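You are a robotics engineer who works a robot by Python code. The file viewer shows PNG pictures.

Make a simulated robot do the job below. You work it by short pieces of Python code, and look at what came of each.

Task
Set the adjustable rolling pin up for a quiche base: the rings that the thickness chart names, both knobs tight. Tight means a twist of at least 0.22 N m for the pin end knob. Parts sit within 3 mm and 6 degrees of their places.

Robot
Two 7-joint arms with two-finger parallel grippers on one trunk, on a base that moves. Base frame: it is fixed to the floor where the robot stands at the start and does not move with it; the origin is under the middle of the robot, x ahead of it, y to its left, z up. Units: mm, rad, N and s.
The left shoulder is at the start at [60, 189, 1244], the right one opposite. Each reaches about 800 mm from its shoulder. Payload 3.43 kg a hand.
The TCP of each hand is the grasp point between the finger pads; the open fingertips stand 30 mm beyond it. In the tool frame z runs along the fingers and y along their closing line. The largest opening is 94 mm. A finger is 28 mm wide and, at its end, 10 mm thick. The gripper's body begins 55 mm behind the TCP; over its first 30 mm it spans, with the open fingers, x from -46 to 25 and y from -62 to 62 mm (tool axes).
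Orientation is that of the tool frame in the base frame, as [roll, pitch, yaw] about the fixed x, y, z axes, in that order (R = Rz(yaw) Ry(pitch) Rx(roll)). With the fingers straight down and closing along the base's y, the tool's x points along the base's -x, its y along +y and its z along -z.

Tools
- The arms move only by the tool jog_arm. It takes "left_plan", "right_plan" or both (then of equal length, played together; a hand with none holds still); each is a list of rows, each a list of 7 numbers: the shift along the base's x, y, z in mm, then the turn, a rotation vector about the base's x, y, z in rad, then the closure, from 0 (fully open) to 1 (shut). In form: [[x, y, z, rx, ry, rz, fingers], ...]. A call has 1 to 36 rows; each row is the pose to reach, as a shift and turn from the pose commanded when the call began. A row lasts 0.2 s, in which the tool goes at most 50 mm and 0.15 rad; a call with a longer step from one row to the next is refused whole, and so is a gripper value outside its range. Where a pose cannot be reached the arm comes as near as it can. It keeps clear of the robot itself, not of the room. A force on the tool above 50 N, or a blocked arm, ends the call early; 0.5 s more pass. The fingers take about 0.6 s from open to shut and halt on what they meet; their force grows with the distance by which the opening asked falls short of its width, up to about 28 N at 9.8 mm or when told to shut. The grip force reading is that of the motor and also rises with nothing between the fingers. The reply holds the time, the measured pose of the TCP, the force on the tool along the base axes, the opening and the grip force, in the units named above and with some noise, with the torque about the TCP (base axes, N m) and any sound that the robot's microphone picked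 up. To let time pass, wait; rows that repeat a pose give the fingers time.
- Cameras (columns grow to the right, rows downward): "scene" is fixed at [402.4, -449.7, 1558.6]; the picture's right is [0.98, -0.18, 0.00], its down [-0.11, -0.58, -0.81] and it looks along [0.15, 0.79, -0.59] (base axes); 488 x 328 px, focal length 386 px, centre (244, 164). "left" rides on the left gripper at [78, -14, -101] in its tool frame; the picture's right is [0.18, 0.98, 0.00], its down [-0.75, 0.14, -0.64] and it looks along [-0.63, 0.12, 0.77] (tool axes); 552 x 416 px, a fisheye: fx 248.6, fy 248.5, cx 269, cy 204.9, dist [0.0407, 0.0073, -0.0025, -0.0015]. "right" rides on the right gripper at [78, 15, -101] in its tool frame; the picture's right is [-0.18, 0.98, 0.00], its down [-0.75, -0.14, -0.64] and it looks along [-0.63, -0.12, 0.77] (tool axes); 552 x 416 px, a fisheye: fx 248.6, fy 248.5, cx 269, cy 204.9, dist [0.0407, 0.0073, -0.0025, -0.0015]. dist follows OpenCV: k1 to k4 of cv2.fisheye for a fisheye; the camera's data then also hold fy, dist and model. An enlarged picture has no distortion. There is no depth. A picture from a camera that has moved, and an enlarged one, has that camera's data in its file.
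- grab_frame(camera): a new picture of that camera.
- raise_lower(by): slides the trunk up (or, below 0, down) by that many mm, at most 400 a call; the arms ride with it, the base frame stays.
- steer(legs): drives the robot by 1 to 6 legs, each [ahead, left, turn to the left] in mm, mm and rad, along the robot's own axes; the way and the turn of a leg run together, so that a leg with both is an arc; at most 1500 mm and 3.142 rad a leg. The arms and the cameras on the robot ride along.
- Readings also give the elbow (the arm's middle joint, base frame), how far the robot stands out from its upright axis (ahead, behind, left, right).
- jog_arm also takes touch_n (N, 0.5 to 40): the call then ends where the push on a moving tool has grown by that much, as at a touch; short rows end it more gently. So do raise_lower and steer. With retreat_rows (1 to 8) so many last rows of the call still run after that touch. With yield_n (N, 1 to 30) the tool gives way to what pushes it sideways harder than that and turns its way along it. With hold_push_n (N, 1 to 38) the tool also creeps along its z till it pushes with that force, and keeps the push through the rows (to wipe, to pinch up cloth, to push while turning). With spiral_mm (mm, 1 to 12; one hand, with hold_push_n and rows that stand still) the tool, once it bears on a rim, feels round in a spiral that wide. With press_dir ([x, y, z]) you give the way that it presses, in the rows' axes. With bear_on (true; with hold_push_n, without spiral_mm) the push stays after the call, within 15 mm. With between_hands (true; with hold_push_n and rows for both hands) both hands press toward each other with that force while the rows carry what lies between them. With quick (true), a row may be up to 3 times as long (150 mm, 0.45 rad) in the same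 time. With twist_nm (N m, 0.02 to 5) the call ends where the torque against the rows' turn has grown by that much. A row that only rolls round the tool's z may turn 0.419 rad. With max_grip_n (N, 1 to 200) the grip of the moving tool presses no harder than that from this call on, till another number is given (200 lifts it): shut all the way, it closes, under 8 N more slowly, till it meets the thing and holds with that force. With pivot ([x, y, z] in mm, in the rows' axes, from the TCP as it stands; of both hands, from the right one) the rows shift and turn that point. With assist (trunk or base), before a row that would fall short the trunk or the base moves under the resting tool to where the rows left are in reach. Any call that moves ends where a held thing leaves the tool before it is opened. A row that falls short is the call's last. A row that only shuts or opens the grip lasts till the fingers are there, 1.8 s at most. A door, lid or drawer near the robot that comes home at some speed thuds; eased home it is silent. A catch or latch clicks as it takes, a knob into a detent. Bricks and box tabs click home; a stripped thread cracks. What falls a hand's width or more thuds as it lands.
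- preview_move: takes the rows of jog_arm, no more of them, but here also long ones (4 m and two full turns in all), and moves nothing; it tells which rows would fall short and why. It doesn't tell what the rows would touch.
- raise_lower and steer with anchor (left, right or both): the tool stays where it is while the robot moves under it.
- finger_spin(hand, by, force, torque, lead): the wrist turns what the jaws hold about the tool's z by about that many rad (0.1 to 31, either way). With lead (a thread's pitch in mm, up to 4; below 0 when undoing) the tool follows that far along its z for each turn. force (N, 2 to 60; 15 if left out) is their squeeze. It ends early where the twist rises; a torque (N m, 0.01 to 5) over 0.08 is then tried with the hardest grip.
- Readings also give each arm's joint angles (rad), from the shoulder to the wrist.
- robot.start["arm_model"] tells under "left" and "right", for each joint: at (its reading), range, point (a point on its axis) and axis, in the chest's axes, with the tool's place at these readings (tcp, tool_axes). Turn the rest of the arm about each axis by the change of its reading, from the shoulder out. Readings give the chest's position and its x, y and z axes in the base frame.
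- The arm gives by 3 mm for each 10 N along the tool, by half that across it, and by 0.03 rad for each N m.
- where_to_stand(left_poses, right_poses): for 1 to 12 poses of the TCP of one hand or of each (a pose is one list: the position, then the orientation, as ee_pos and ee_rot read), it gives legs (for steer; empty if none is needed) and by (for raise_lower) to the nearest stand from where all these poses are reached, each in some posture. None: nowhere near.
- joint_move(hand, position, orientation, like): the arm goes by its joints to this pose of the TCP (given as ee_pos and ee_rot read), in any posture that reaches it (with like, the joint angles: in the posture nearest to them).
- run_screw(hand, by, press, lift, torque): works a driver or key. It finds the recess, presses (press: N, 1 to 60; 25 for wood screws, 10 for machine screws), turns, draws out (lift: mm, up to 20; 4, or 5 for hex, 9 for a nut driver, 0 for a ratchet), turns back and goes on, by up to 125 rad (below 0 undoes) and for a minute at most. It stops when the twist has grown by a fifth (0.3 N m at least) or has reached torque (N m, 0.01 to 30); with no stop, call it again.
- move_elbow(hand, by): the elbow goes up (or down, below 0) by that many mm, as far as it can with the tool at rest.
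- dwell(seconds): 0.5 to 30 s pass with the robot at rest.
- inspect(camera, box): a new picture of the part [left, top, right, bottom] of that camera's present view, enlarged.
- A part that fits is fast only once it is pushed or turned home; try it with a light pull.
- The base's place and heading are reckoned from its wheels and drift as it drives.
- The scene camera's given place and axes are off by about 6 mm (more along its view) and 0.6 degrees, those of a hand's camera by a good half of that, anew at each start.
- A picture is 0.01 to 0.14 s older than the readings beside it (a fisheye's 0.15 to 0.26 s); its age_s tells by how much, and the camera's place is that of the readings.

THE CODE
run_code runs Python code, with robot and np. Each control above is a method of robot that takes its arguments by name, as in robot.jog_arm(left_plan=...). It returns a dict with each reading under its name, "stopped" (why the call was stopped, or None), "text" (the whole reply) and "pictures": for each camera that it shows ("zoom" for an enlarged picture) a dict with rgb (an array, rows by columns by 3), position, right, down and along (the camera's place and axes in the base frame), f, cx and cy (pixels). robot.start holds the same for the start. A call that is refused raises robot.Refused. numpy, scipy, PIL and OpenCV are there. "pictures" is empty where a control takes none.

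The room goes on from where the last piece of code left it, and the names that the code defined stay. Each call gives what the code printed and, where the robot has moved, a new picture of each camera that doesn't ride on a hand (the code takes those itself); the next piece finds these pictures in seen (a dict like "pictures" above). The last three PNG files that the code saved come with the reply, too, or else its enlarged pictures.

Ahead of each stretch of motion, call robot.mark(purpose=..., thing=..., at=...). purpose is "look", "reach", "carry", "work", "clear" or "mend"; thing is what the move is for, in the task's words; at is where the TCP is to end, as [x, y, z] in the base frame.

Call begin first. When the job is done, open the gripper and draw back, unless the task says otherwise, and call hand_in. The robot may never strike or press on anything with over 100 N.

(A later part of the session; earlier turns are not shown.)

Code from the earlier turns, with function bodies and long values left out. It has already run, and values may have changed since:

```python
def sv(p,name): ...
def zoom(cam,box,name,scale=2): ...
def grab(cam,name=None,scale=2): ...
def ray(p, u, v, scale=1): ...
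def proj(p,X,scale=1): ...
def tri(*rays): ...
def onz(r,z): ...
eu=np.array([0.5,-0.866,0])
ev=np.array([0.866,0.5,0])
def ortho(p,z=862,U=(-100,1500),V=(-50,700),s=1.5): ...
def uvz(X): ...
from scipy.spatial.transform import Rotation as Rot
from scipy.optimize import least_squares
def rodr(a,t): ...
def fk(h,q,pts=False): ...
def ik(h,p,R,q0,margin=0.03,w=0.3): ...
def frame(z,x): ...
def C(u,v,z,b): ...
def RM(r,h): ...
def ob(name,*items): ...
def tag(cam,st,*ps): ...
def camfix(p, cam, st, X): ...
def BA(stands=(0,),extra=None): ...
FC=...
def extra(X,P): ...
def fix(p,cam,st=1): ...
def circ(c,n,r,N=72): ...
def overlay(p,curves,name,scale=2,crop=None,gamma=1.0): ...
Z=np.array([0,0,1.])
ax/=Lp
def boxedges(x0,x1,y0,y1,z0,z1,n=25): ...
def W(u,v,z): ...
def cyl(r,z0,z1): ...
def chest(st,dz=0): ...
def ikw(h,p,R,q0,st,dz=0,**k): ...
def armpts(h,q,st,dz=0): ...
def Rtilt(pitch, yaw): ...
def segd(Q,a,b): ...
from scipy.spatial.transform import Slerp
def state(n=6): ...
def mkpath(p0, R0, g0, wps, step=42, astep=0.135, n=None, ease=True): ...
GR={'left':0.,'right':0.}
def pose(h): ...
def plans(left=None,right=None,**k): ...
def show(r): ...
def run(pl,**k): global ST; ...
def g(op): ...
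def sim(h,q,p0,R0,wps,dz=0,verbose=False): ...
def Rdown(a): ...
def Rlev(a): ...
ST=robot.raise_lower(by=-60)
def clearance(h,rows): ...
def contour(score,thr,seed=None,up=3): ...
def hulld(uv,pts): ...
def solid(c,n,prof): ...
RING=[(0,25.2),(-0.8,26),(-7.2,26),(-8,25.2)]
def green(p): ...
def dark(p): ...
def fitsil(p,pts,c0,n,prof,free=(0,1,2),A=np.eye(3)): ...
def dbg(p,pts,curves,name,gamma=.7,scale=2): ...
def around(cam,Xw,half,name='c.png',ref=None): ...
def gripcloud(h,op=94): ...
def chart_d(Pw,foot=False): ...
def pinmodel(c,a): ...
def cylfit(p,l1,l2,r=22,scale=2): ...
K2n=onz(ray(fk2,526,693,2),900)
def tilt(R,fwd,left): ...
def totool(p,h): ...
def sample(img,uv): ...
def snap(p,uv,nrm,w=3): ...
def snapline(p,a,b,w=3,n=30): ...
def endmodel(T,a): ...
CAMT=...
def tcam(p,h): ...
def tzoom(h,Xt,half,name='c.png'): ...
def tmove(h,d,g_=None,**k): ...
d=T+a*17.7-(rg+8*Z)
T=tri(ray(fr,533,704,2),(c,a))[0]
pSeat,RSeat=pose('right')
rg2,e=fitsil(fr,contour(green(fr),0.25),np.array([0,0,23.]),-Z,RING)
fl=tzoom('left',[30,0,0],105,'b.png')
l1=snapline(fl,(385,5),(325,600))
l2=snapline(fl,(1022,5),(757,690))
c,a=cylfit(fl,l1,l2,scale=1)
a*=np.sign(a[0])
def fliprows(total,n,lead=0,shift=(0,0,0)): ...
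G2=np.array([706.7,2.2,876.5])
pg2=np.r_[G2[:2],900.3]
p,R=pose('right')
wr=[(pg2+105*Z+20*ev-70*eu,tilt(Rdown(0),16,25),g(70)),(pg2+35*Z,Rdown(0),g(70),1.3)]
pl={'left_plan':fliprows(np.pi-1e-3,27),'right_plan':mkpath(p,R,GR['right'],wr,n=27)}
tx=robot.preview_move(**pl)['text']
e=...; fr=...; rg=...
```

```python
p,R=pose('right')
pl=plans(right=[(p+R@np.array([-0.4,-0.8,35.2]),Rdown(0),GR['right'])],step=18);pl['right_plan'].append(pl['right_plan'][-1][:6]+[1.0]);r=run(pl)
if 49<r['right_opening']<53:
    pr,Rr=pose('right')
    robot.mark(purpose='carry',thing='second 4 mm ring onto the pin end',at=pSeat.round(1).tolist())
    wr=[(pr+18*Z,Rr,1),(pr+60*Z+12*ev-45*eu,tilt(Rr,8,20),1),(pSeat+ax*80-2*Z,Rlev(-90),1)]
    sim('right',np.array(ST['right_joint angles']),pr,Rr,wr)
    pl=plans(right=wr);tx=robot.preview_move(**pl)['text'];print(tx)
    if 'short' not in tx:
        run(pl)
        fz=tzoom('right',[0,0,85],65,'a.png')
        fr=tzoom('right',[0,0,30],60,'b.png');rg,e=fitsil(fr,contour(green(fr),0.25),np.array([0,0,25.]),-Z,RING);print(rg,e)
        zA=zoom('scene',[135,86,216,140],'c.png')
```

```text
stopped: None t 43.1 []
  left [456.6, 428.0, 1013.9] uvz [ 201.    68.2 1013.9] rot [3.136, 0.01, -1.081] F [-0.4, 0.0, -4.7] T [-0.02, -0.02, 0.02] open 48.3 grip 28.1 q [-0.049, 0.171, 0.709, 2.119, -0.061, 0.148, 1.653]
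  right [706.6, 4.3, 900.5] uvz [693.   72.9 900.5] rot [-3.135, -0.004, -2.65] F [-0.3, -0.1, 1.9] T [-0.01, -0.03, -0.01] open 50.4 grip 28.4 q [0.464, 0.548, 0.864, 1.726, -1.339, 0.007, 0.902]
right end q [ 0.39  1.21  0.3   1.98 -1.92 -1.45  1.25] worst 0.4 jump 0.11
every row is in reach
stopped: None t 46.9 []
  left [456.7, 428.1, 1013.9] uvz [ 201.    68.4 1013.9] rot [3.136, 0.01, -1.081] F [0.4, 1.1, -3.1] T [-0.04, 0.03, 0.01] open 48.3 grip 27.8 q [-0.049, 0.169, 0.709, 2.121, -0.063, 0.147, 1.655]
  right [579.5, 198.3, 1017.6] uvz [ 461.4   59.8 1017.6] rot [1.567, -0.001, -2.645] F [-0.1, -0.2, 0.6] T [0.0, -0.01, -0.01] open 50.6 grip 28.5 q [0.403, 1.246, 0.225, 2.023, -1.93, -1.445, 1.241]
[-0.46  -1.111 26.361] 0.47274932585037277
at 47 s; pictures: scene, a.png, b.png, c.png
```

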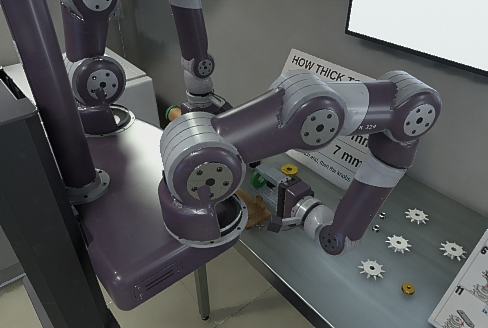

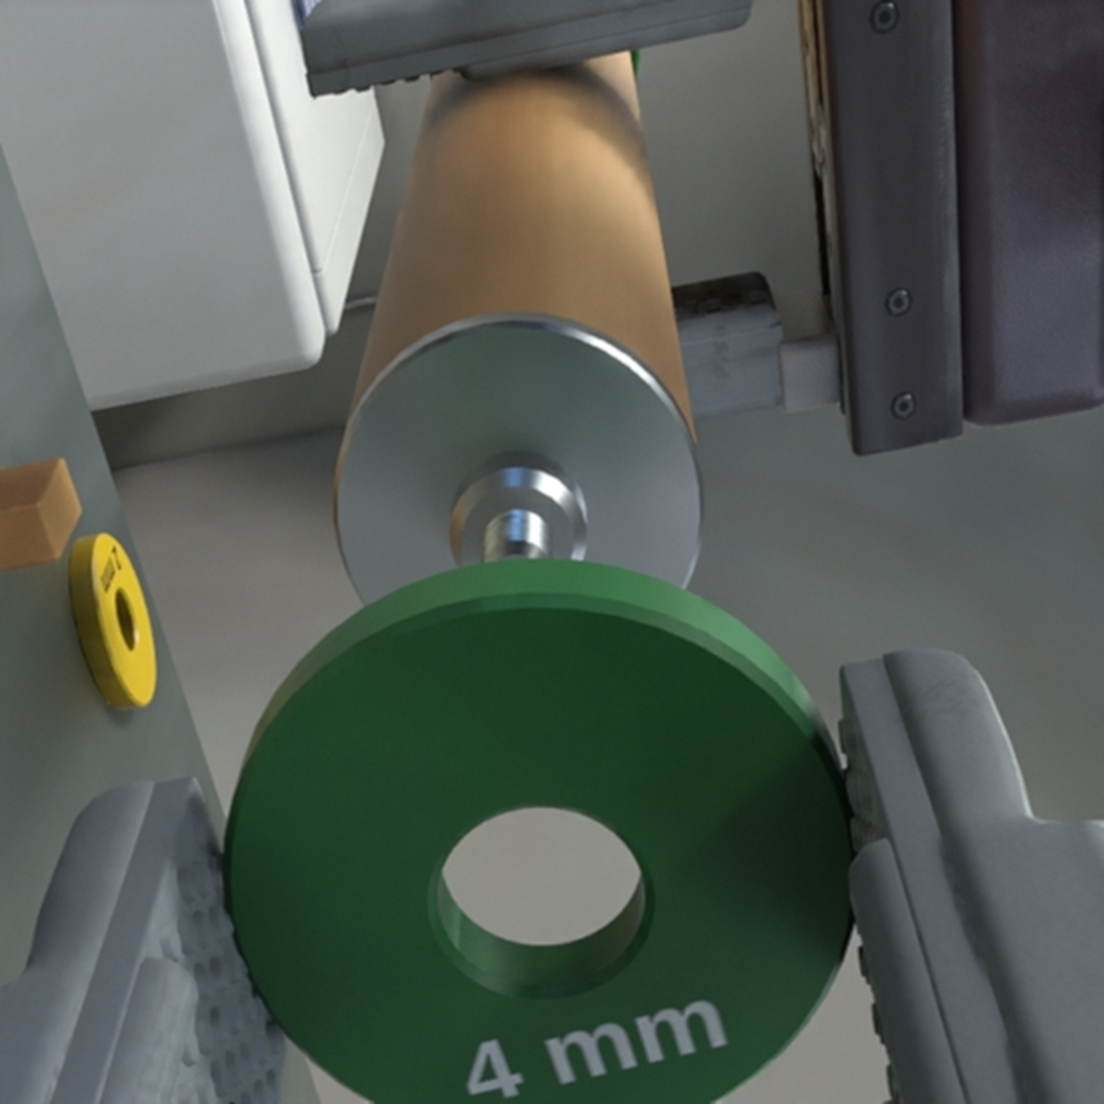

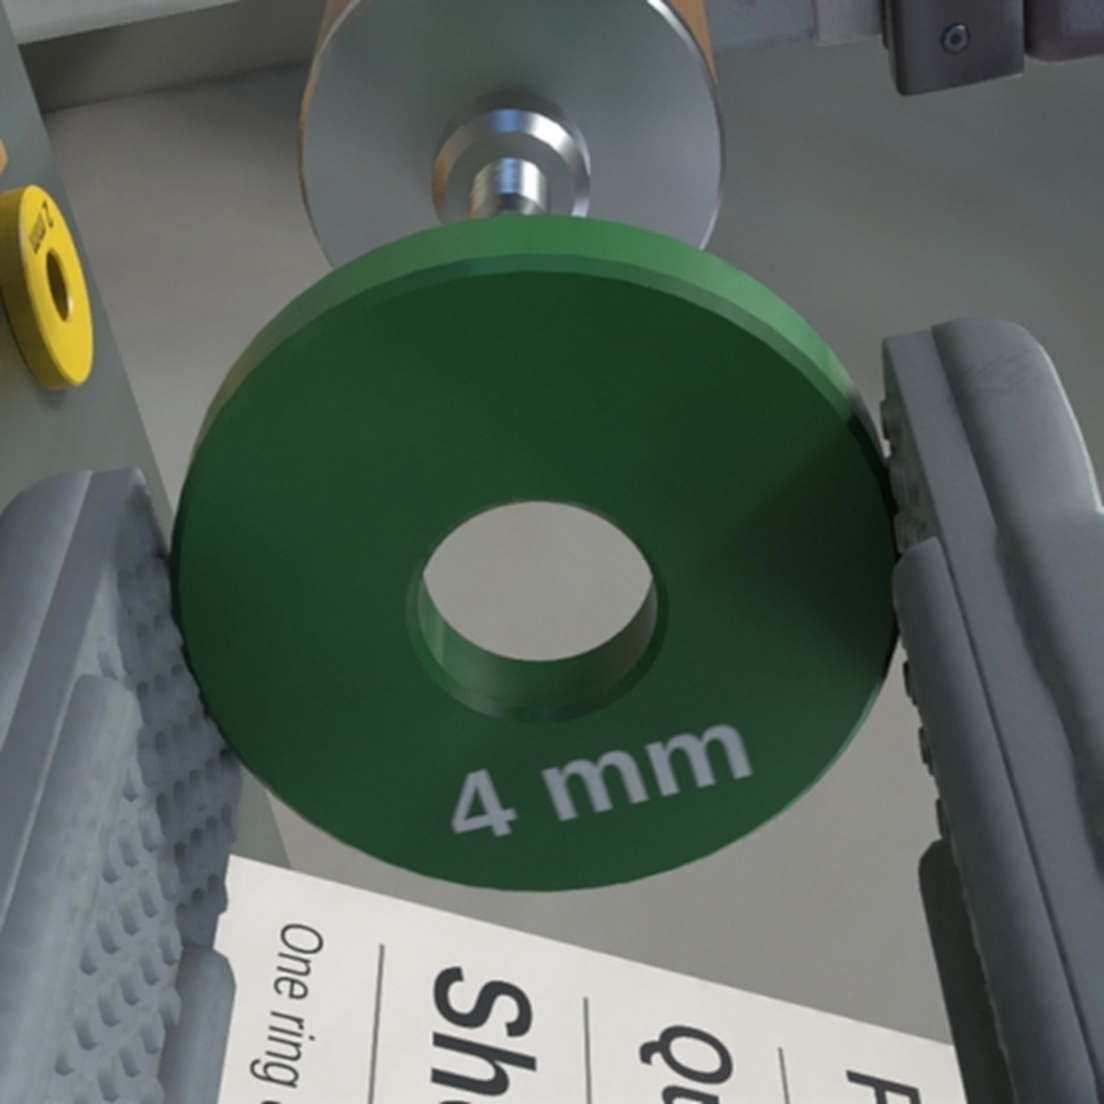

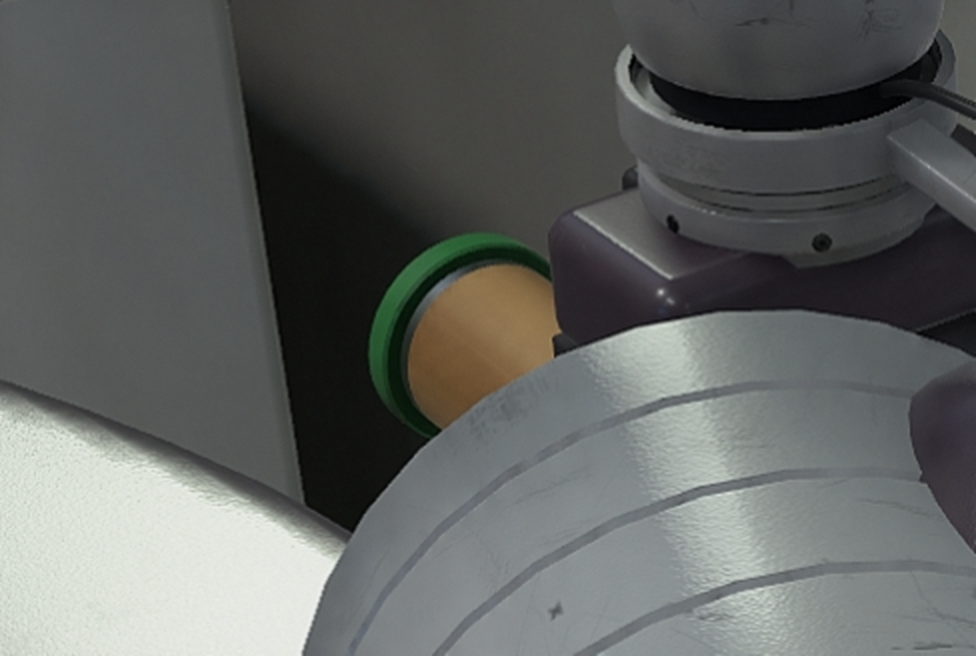

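```python
l1=snapline(fz,(431,85),(352,410));l2=snapline(fz,(634,85),(692,415))
c,a=cylfit(fz,l1,l2,scale=1);a*=np.sign(a[2])
B=tri(ray(fz,518,530,2),(c,a))[0];T=B-12.2*a
print('axis',a,'tip',T)
overlay(fz,endmodel(T,a),'b.png',scale=3,crop=(450,400,1100,950))
d=T+a*17.7-(rg+8*Z);print('to seat',d)
if abs(d[2]-80)<6 and np.hypot(d[0],d[1])<8:
    run(tmove('right',[[d[0]+.4,d[1],d[2]-38],[d[0]+.4,d[1],d[2]-12]],step=28))
    fr=tzoom('right',[0,0,30],60,'a.png')
```

```text
axis [0.002 0.004 1.   ] tip [-0.428 -3.913 96.706]
to seat [ 0.073 -2.735 80.045]
stopped: None t 48.3 []
  left [456.6, 428.2, 1013.9] uvz [ 200.9   68.3 1013.9] rot [3.136, 0.01, -1.081] F [-0.6, 0.3, -3.5] T [-0.03, 0.0, -0.01] open 48.3 grip 27.9 q [-0.049, 0.169, 0.709, 2.121, -0.061, 0.147, 1.653]
  right [546.3, 257.4, 1013.3] uvz [ 393.6   60.6 1013.3] rot [1.568, 0.0, -2.649] F [0.9, 0.0, -0.4] T [0.0, 0.02, 0.04] open 50.6 grip 27.8 q [0.134, 1.248, 0.267, 2.044, -1.672, -1.529, 1.155]
at 48 s; pictures: scene, b.png, a.png
```

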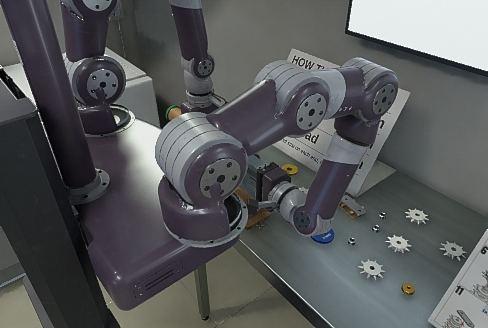

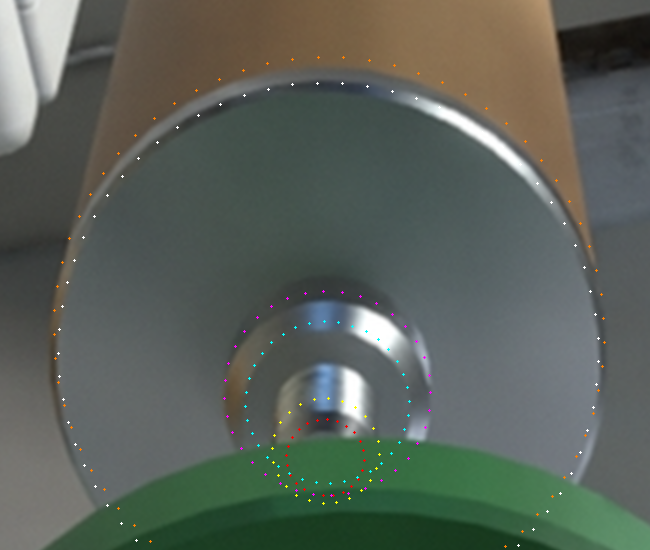

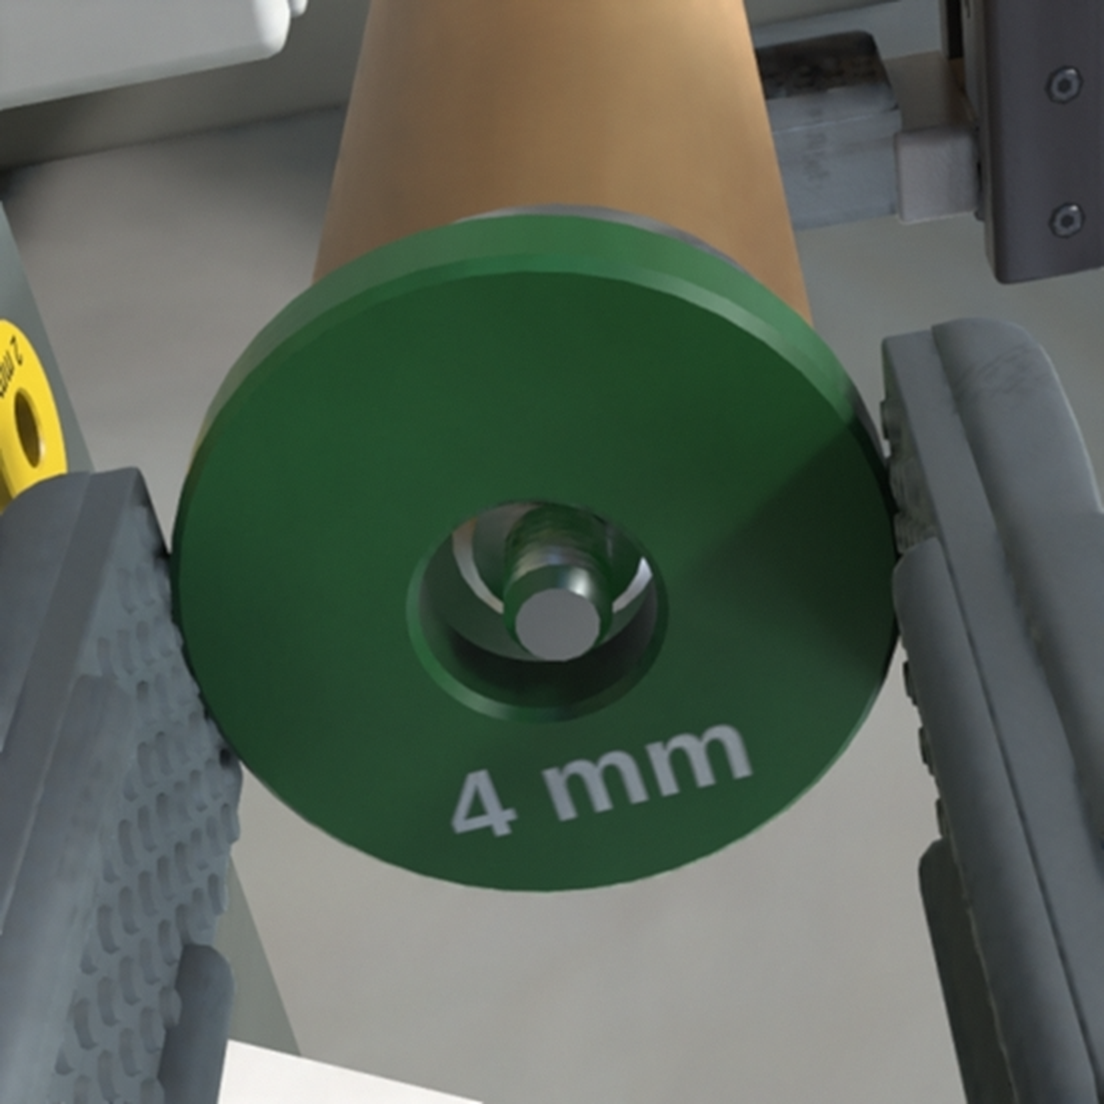

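```python
l1=snapline(fr,(370,5),(314,270));l2=snapline(fr,(745,5),(810,310))
c,a=cylfit(fr,l1,l2,scale=1);a*=np.sign(a[2]);T=tri(ray(fr,557,624,2),(c,a))[0]
d=T+a*18.4-(rg+8*Z)-np.array([.4,-.2,0]);print('axis',a,'to seat',d)
if np.hypot(d[0],d[1])<3:
    p,R=pose('right')
    robot.mark(purpose='work',thing='second 4 mm ring, push home',at=(p+R@d).round(1).tolist())
    rows=[list(map(float,R@np.array([d[0],d[1],z])))+[0,0,0,1] for z in np.r_[1,np.arange(2.5,d[2]+8,2)]]
    run({'right_plan':rows},touch_n=5);print('went',R.T@(pose('right')[0]-p))
    fr=tzoom('right',[0,0,30],60,'a.png')
    zA=zoom('scene',[135,86,216,140],'c.png')
```

```text
axis [-0.004  0.005  1.   ] to seat [-1.624  1.5   10.357]
stopped: stopped in row 8 (right hand): the force on the tool changed by as much as was asked; the commanded pose now lies on the row's line, as far along as the tool got t 50.5 []
  left [456.3, 428.4, 1014.0] uvz [ 200.5   68.2 1014. ] rot [3.137, 0.005, -1.079] F [-1.3, 0.2, -2.7] T [-0.12, -0.06, -0.04] open 48.3 grip 27.9 q [-0.047, 0.169, 0.707, 2.122, -0.051, 0.147, 1.641]
  right [542.8, 268.8, 1016.7] uvz [ 382.    63.3 1016.7] rot [1.568, 0.0, -2.649] F [0.9, -1.3, -1.5] T [-0.05, -0.05, -0.02] open 50.6 grip 28.4 q [0.086, 1.237, 0.269, 2.047, -1.627, -1.548, 1.157]
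went [-2.307  3.367 11.709]
at 50 s; pictures: scene, a.png, c.png
```

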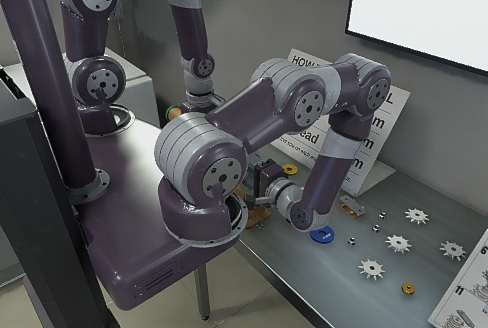

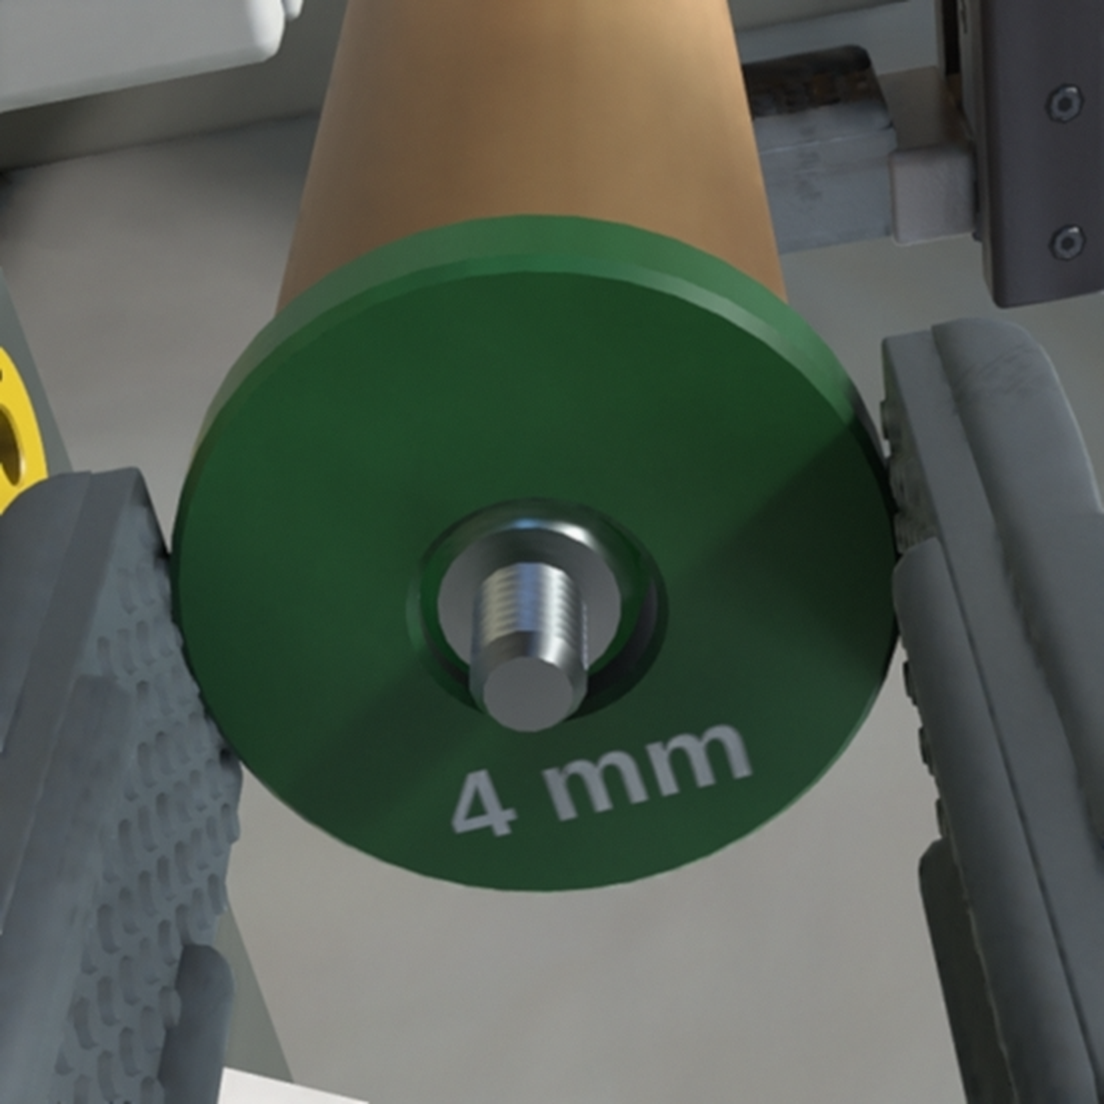

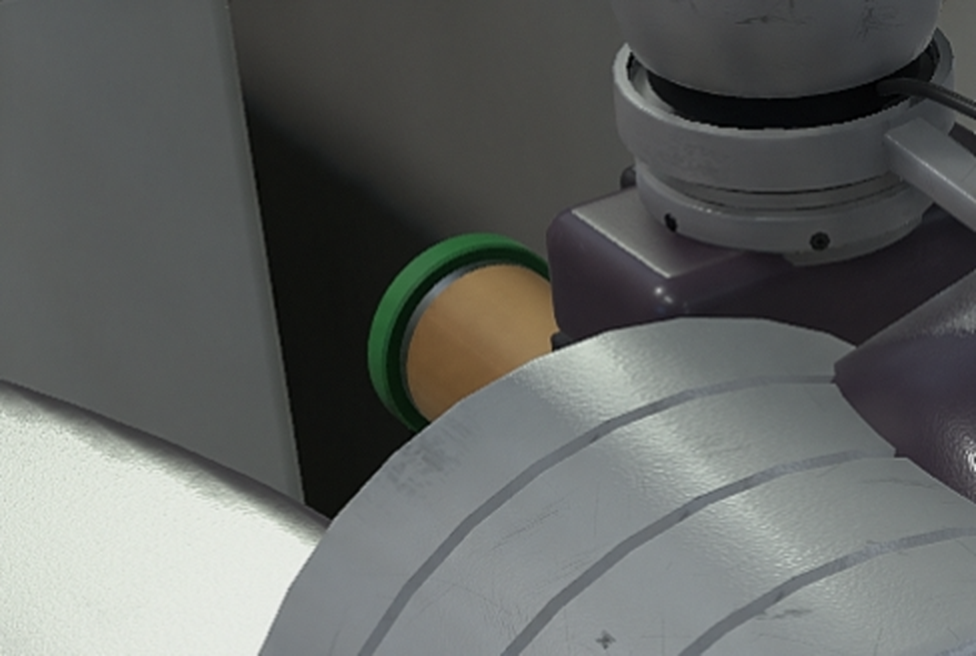

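```python
pSeatB,_=pose('right')
robot.mark(purpose='clear',thing='second 4 mm ring',at=(pSeatB+ax*50).round(1).tolist())
run({'right_plan':[[0,0,-1.2,0,0,0,1.],[0,0,-1.2,0,0,0,g(68)]]})
fr=tzoom('right',[0,0,30],60,'b.png');rg,e=fitsil(fr,contour(green(fr),0.25),np.array([0,0,25.]),-Z,RING)
p,R=pose('right');RingB=p+R@rg;print('ring B',rg,RingB)
pk=np.r_[K2n[:2],905.5]
robot.mark(purpose='reach',thing='first pin end knob',at=pk.round(1).tolist())
wr=[(p+ax*42,R,g(68)),(W(425,150,985),tilt(Rdown(40),18,35),g(60)),(pk+38*Z,Rdown(90),g(54))]
q=sim('right',np.array(ST['right_joint angles']),p,R,wr)
def pin_d(G):
    pl_,Rl=pose('left');a=Rl[:,0]
    d=np.minimum(segd(G,pl_-a*158,pl_+a*158)-26,segd(G,pl_-a*168,pl_+a*168)-4)
    from scipy.spatial import cKDTree
    return d.min(),cKDTree(gripcloud('left',48)@Rl.T+pl_).query(G)[0].min()
def clr2(rows):
    p0,R0=pose('right');out=[]
    for r_ in rows:
        G=gripcloud('right',max(33,94*(1-r_[6])))@(Rot.from_rotvec(r_[3:6]).as_matrix()@R0).T+p0+r_[:3]
        out.append([int(x) for x in (*pin_d(G),chart_d(G).min(),G[:,2].min())])
    print('pin,lefthand,chart,low',out);return np.array(out)
pl=plans(right=wr);c=clr2(pl['right_plan']);tx=robot.preview_move(**pl)['text'];print(tx)
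if 'short' not in tx and c[2:,:3].min()>15:
    run(pl)
    fk=tzoom('right',[0,0,55],50,'a.png')
```

```text
stopped: None t 51.7 []
  left [456.5, 428.4, 1013.8] uvz [ 200.6   68.3 1013.8] rot [3.137, 0.007, -1.079] F [0.2, -0.2, -4.2] T [0.05, 0.0, -0.04] open 48.3 grip 28.2 q [-0.049, 0.169, 0.709, 2.121, -0.065, 0.147, 1.656]
  right [543.9, 268.7, 1015.3] uvz [ 382.6   64.2 1015.3] rot [1.568, 0.0, -2.649] F [-0.6, -0.3, 0.1] T [0.0, 0.0, 0.0] open 67.7 grip 0.1 q [0.089, 1.241, 0.269, 2.042, -1.63, -1.546, 1.159]
ring B [-0.251 -1.035 25.694] [ 531.969  291.46  1014.337]
right end q [-0.5   1.14 -0.22  1.86 -2.83 -0.33  1.81] worst 22.6 jump 0.23
pin,lefthand,chart,low [[12, 92, 249, 958], [24, 106, 244, 960], [21, 108, 238, 964], [19, 110, 233, 960], [19, 113, 225, 957], [18, 117, 212, 953], [21, 121, 199, 950], [27, 127, 188, 947], [35, 130, 179, 945], [38, 127, 171, 944], [40, 118, 165, 943], [40, 112, 160, 942], [38, 107, 155, 939], [34, 100, 148, 936], [31, 91, 142, 932], [31, 80, 135, 928], [34, 71, 128, 924], [39, 66, 120, 920], [45, 66, 113, 915], [48, 64, 110, 913]]
right hand would fall short: row 19, 20 (row 19: joint 5 at its end (1 is at the shoulder); short by 10.0 mm and 0.087 rad; another posture of the arm reaches the last pose; with assist the robot looks for a place from which the rows are in reach)
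at 52 s; pictures: scene, b.png
```

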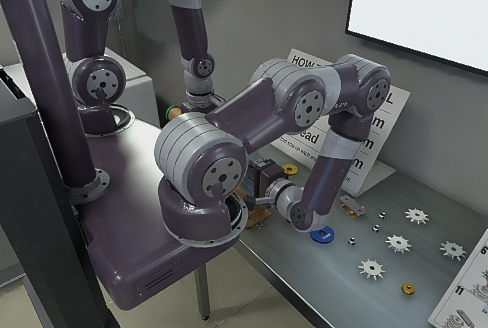

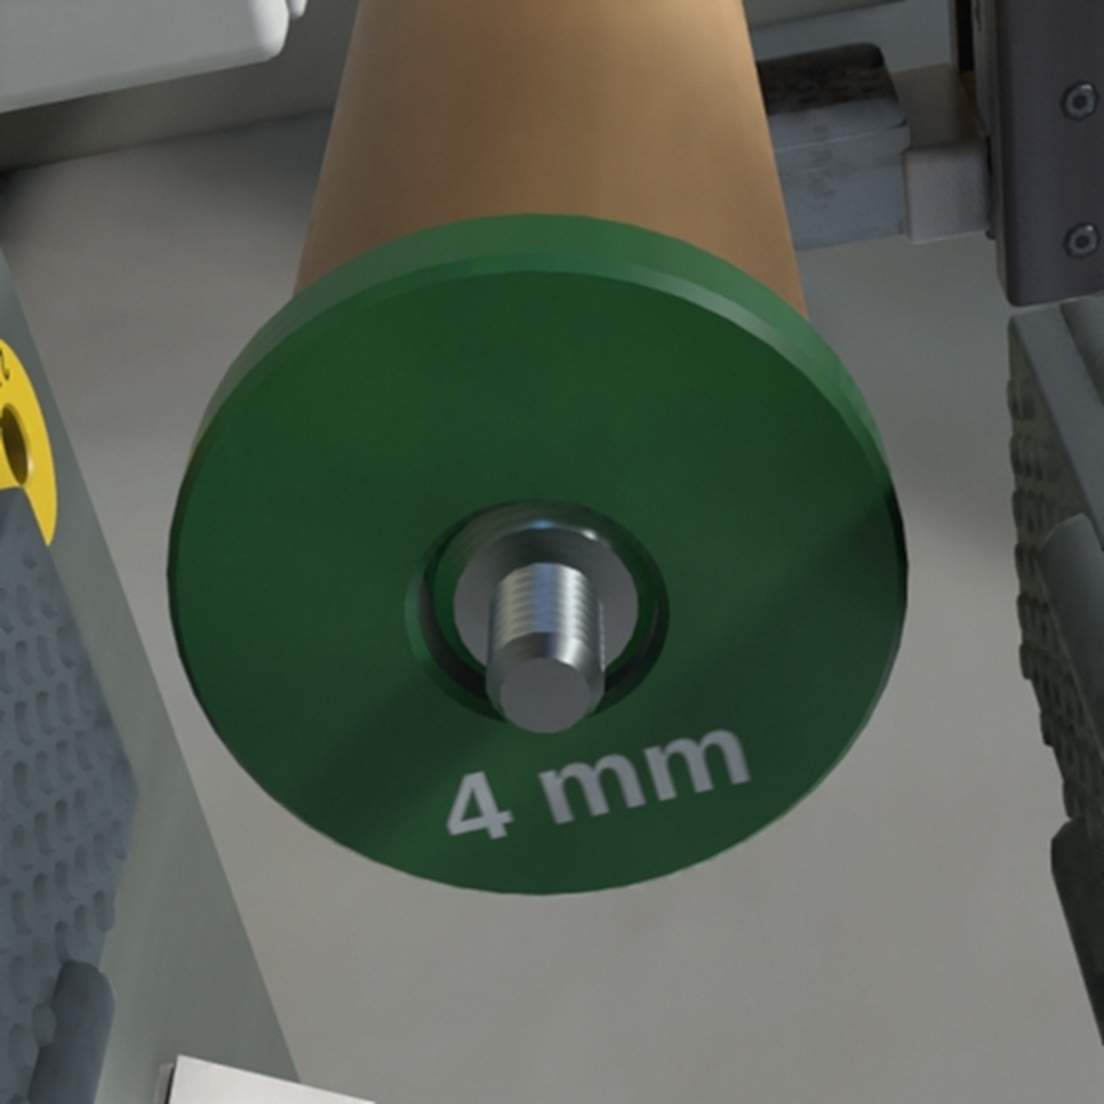

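```python
def fkw(h,q):
    c,A=chest(ST);p,R=fk(h,q);return A@p+c,Rot.from_matrix(A@R).as_matrix()
def shoulder(h): return armpts(h,ST[h+'_joint angles'],ST)[1]
def Rplane(pos,out,roll,h='right'):
    # fingers leaning 'out' degrees outward in the arm's own plane
    d=pos-shoulder(h);d[2]=0;d/=np.linalg.norm(d)
    return Rot.from_rotvec(np.cross(d,Z)*np.radians(out)).as_matrix()@Rdown(roll)
def jwps(h,qa,qb,n,gr):
    return [(*fkw(h,qa+(qb-qa)*t),gr) for t in np.linspace(0,1,n+1)[1:]]
p,R=pose('right');q0=np.array(ST['right_joint angles'])
q1,e=ikw('right',p+ax*50,R,q0,ST,w=8)
pm=W(385,175,965);Rm=Rplane(pm,28,55);q2,e=ikw('right',pm,Rm,np.array([-.4,.7,.6,1.5,0,-.4,-.5]),ST);print(q1,q2,e)
wr=[(p+ax*50,R,g(68))]+[(a+ax*b+ev*c_,B,g_) for (a,B,g_),b,c_ in zip(jwps('right',q1,q2,4,g(62)),(10,15,12,0),(0,0,0,0))]
for t in (.5,1):
    x=pm+(pk+38*Z-pm)*t;wr.append((x,Rplane(x,28*(1-t),55+35*t),g(54)))
print([uvz(w[0]).round() for w in wr])
q=sim('right',q0,p,R,wr)
pl=plans(right=wr);c=clr2(pl['right_plan']);tx=robot.preview_move(**pl)['text'];print(tx)
```

```text
[ 0.29   1.244  0.253  2.023 -1.817 -1.477  1.204] [-0.481  0.511  0.705  1.827  0.002 -0.391 -0.457] 0.0001844575103014445
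[array([ 433.,   63., 1015.]), array([419., 125., 965.]), array([419., 174., 945.]), array([413., 194., 949.]), array([385., 175., 965.]), array([363., 185., 954.]), array([342., 195., 944.])]
right end q [-0.55  1.02  0.05  1.65 -0.    0.43 -1.  ] worst 0.8 jump 0.09
pin,lefthand,chart,low [[12, 92, 250, 958], [30, 113, 246, 959], [22, 114, 237, 956], [12, 116, 226, 946], [6, 121, 213, 932], [16, 129, 194, 919], [29, 139, 178, 912], [39, 145, 162, 905], [51, 149, 146, 901], [54, 147, 133, 899], [54, 144, 123, 900], [54, 139, 116, 904], [55, 131, 111, 909], [50, 120, 109, 915], [37, 101, 116, 918], [15, 73, 132, 923], [11, 62, 132, 923], [15, 60, 127, 920], [20, 58, 122, 917], [27, 55, 118, 915], [35, 56, 114, 914], [44, 61, 111, 913], [48, 64, 110, 913]]
every row is in reach
at 52 s; pictures: scene
```

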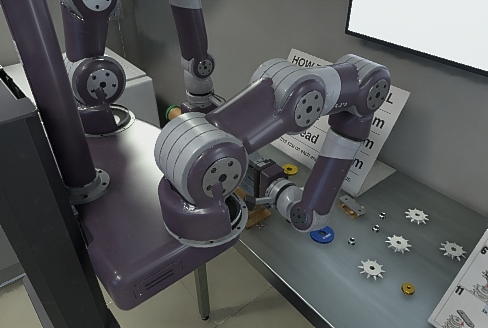

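```python
def slerp(Ra,Rb,t): return Slerp([0,1],Rot.from_matrix([Ra,Rb]))([t])[0].as_matrix()
pm=W(425,200,978);Rm=Rplane(pm,24,60);pm2=W(380,199,958)
wr=[(p+ax*55,R,g(68)),(W(462,140,1002),slerp(R,Rplane(pm,45,50),.62),g(62)),(pm,Rm,g(56)),(pm2,Rplane(pm2,11,78),g(54)),(pk+38*Z,Rdown(90),g(54))]
q=sim('right',q0,p,R,wr)
pl=plans(right=wr);c=clr2(pl['right_plan']);tx=robot.preview_move(**pl)['text'];print(tx)
if 'short' not in tx and c[1:,:3].min()>15 and abs(q[4])<.5:
    run(pl)
    fkn=tzoom('right',[0,0,55],50,'a.png')
```

```text
right end q [-0.55  0.97  0.15  1.58 -0.    0.44 -1.  ] worst 0.6 jump 0.16
pin,lefthand,chart,low [[12, 93, 249, 958], [34, 117, 247, 959], [34, 120, 241, 963], [33, 122, 237, 963], [33, 124, 232, 960], [33, 127, 220, 958], [34, 131, 210, 956], [37, 135, 201, 956], [43, 141, 192, 955], [51, 146, 184, 956], [60, 149, 177, 957], [65, 143, 167, 957], [70, 136, 156, 957], [67, 129, 145, 957], [62, 119, 134, 948], [58, 105, 124, 940], [57, 96, 117, 934], [53, 87, 113, 928], [48, 78, 111, 923], [47, 70, 109, 918], [48, 65, 109, 915], [48, 64, 110, 913]]
every row is in reach
stopped: None t 56.7 []
  left [454.9, 430.1, 1013.6] uvz [ 198.4   67.8 1013.6] rot [3.137, 0.007, -1.079] F [0.0, -0.9, -3.9] T [0.01, 0.0, 0.02] open 48.3 grip 27.8 q [-0.047, 0.168, 0.709, 2.122, -0.066, 0.147, 1.656]
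  right [634.1, 369.4, 942.4] uvz [340.5 192.6 942.4] rot [-3.142, 0.002, -1.08] F [-0.6, -0.6, -0.7] T [0.02, -0.02, 0.0] open 55.7 grip 0.1 q [-0.548, 0.923, 0.229, 1.55, 0.002, 0.438, -0.997]
at 57 s; pictures: scene, a.png
```

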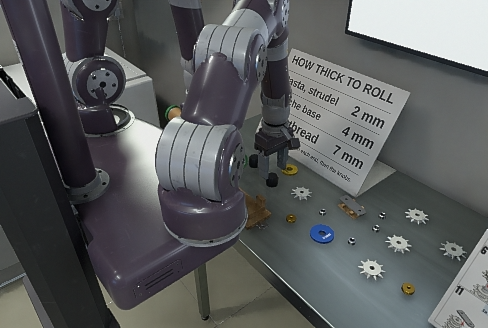

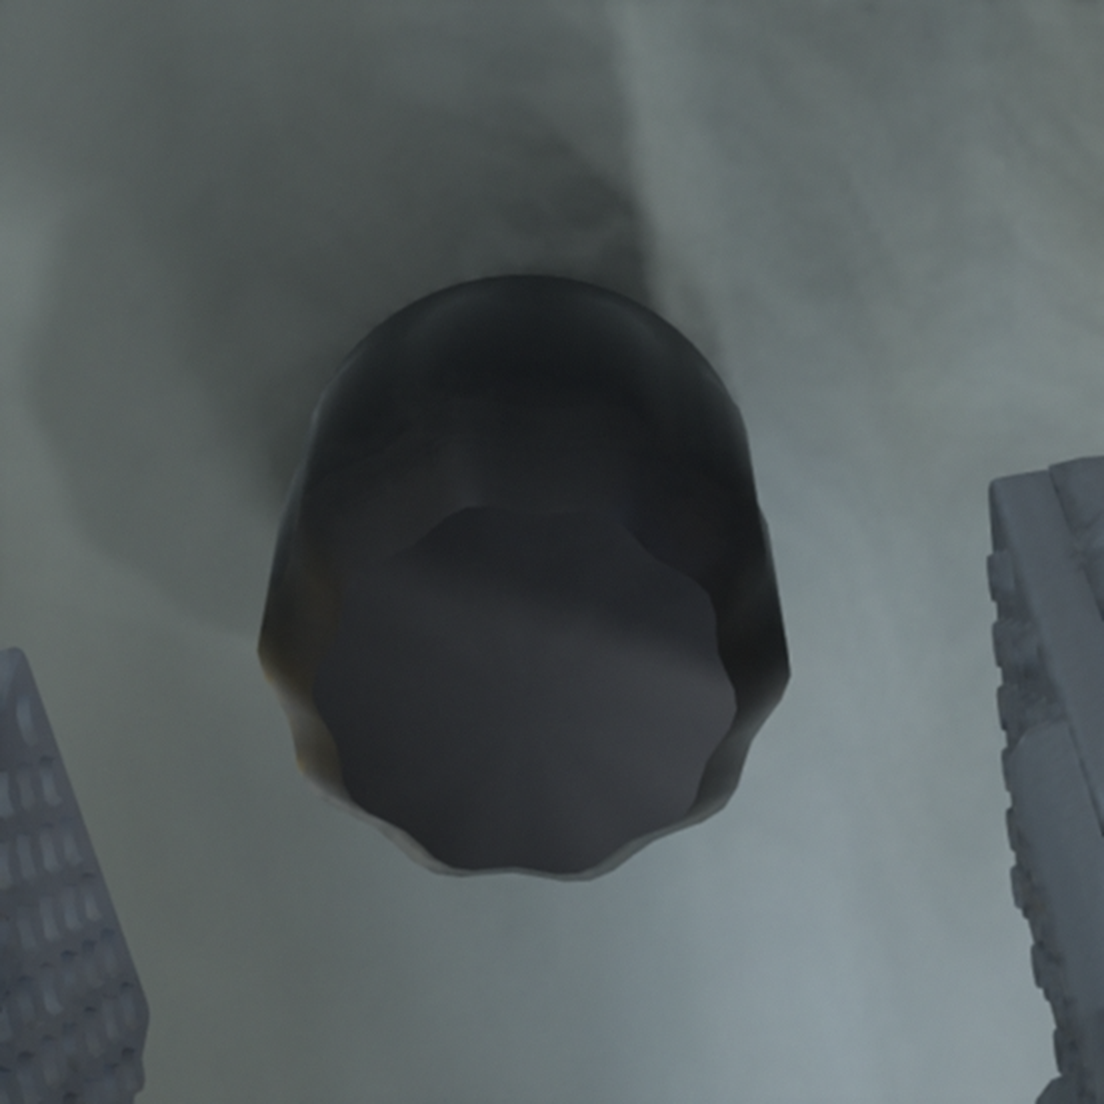

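```python
def padres(x):
    res=[]
    for h,p_,u,v,sx,sy in FC[4:]:
        o,d=ray(tcam(p_,h),u,v,2);res.append(np.cross(np.array([x[3]*sx,47.05*sy,30])-o-x[:3],d))
    return np.concatenate(res)
s=least_squares(padres,[0,0,0,14]);print('cam shift',s.x,abs(s.fun).max())
CAMT['right']['position']=CAMT['right']['position']+s.x[:3]
print('ring in hand would be',np.array([-1.0,-1.21,25.6])+s.x[:3])
fkn=tzoom('right',[0,0,55],50,'a.png')
def kcurves(x):
    th=np.linspace(0,2*np.pi,100,endpoint=False);r=x[4]+0.42*np.cos(10*(th-x[3]))
    top=np.stack([x[0]+r*np.cos(th),x[1]+r*np.sin(th),0*th+x[2]],1)
    tb=np.linspace(-1.0,1.35,40);bot=np.stack([x[0]+x[5]*np.cos(tb),x[1]+x[5]*np.sin(tb),0*tb+x[2]+x[6]],1)
    return top,bot
def normals(uv):
    t=np.gradient(uv,axis=0);t/=np.linalg.norm(t,axis=1)[:,None];return np.stack([-t[:,1],t[:,0]],1)
def edgefit(p,curves,x0,free,ws=(8,5,3,2),minD=3):
    x=np.array(x0,float);free=list(free)
    for w in ws:
        uvs=[proj(p,c) for c in curves(x)];N=np.concatenate([normals(u) for u in uvs]);uv=np.concatenate(uvs)
        tg,D=snap(p,uv,N,w);wt=np.clip(D/minD/3,0,1)*(D>minD)
        def f(y):
            z=x.copy();z[free]=y;return wt*((proj(p,np.concatenate(curves(z)))-tg)*N).sum(1)
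        s=least_squares(f,x[free],loss='cauchy',f_scale=w/4);x[free]=s.x
    return x,float(np.median(abs(s.fun[wt>0]))),int((wt>0).sum())
c0=onz(ray(fkn,524,695,2),42.5);lb=onz(ray(fkn,736,707,2),42.5)-c0
xk,e,n=edgefit(fkn,kcurves,[*c0,np.arctan2(lb[1],lb[0]),13.2,16,29.5],(0,1,3,4,5,6));print(xk,e,n,np.degrees(xk[3]))
overlay(fkn,kcurves(xk),'a.png',gamma=.6)
print('width',np.linalg.norm(onz(ray(fkn,258,652,2),47.5)-onz(ray(fkn,791,672,2),47.5)))
```

```text
cam shift [-0.589  0.828  0.695 13.888] 0.6374139984089737
ring in hand would be [-1.589 -0.382 26.295]
[-1.83  -1.161 42.5    1.81  13.318 16.613 29.947] 0.22077541774117734 108 103.69466003779974
width 35.29518313870215
at 57 s; pictures: a.png
```

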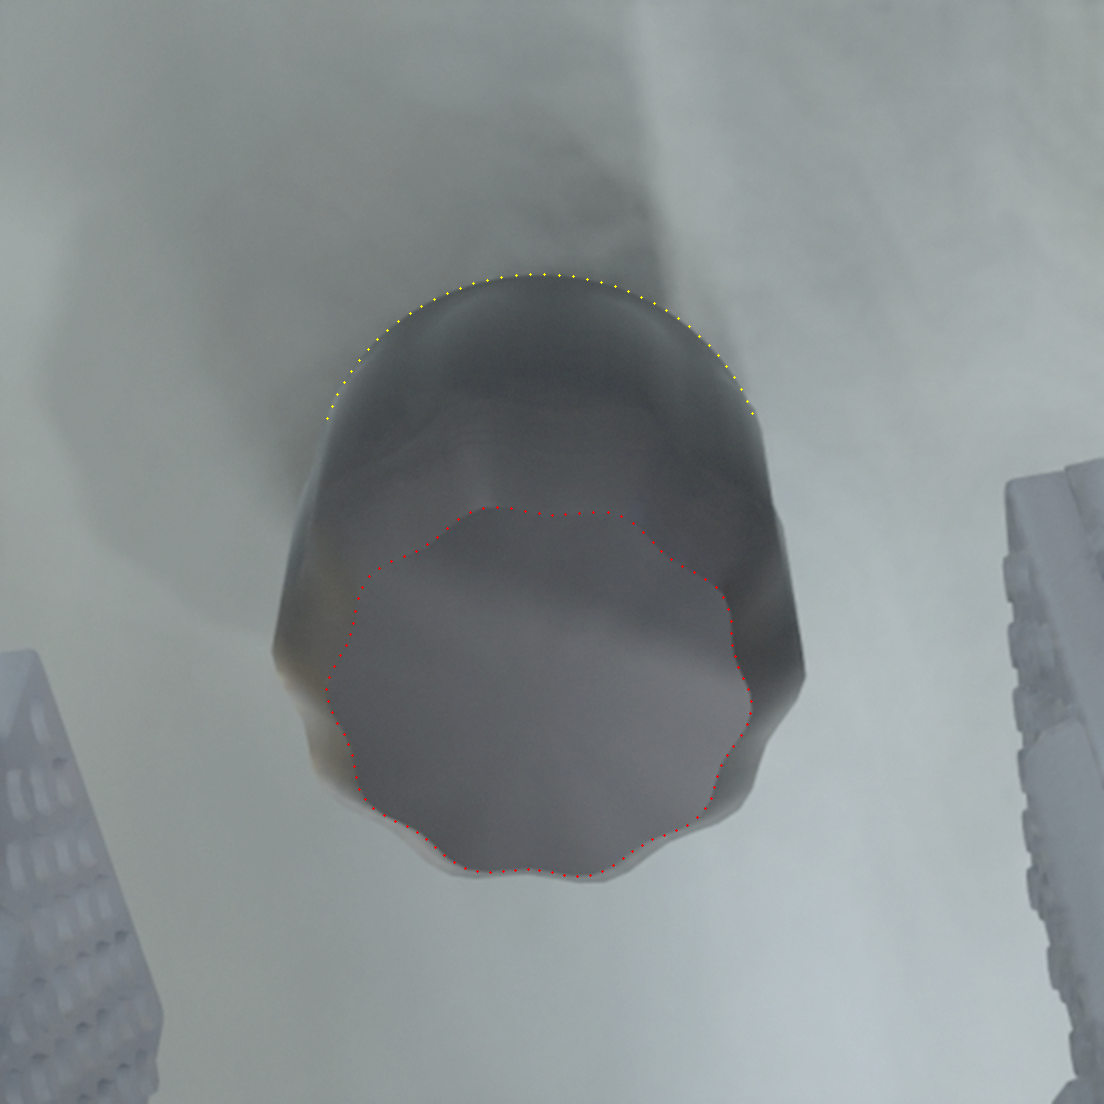

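```python
p,R=pose('right');fk_hi=fkn;p_hi,R_hi=p,R
Rk=Rdown(90)@Rot.from_rotvec([0,0,np.radians(-4.3)]).as_matrix()
pl=plans(right=[(p+R@np.array([-2.6,-1.1,37.5]),Rk,g(46))],step=20);run(pl)
fkn=tzoom('right',[0,0,20],55,'a.png')
xk2,e,n=edgefit(fkn,kcurves,[0.5,0,5.5,np.radians(108),*xk[4:]],(0,1,3),ws=(20,12,8));xk2,e,n=edgefit(fkn,kcurves,xk2,(0,1,2,3));print(xk2,e,n,np.degrees(xk2[3]))
overlay(fkn,kcurves(xk2),'a.png',gamma=.6)
p,R=pose('right');print('world',p+R@xk2[:3],p_hi+R_hi@xk[:3])
fs=around('scene',K2n-5*Z,27,'b.png')
grab('left','c.png')
```

```text
stopped: None t 58.1 []
  left [455.1, 430.3, 1013.5] uvz [ 198.3   68.1 1013.5] rot [3.137, 0.007, -1.079] F [0.2, 0.2, -3.9] T [0.04, 0.0, 0.01] open 48.3 grip 28.1 q [-0.047, 0.168, 0.709, 2.122, -0.066, 0.147, 1.656]
  right [634.3, 372.2, 905.5] uvz [338.2 194.2 905.5] rot [-3.139, -0.005, -0.997] F [-0.7, 0.2, 0.4] T [-0.02, -0.02, 0.03] open 45.5 grip 0.1 q [-0.557, 1.028, 0.241, 1.473, -0.014, 0.398, -1.058]
[ 0.507 -0.389  5.481  1.894 13.318 16.613 29.947] 0.3282087748074673 117 108.49633942533933
world [634.928 371.97  900.023] [634.206 371.628 899.903]
at 58 s; pictures: scene, a.png, b.png, c.png
```

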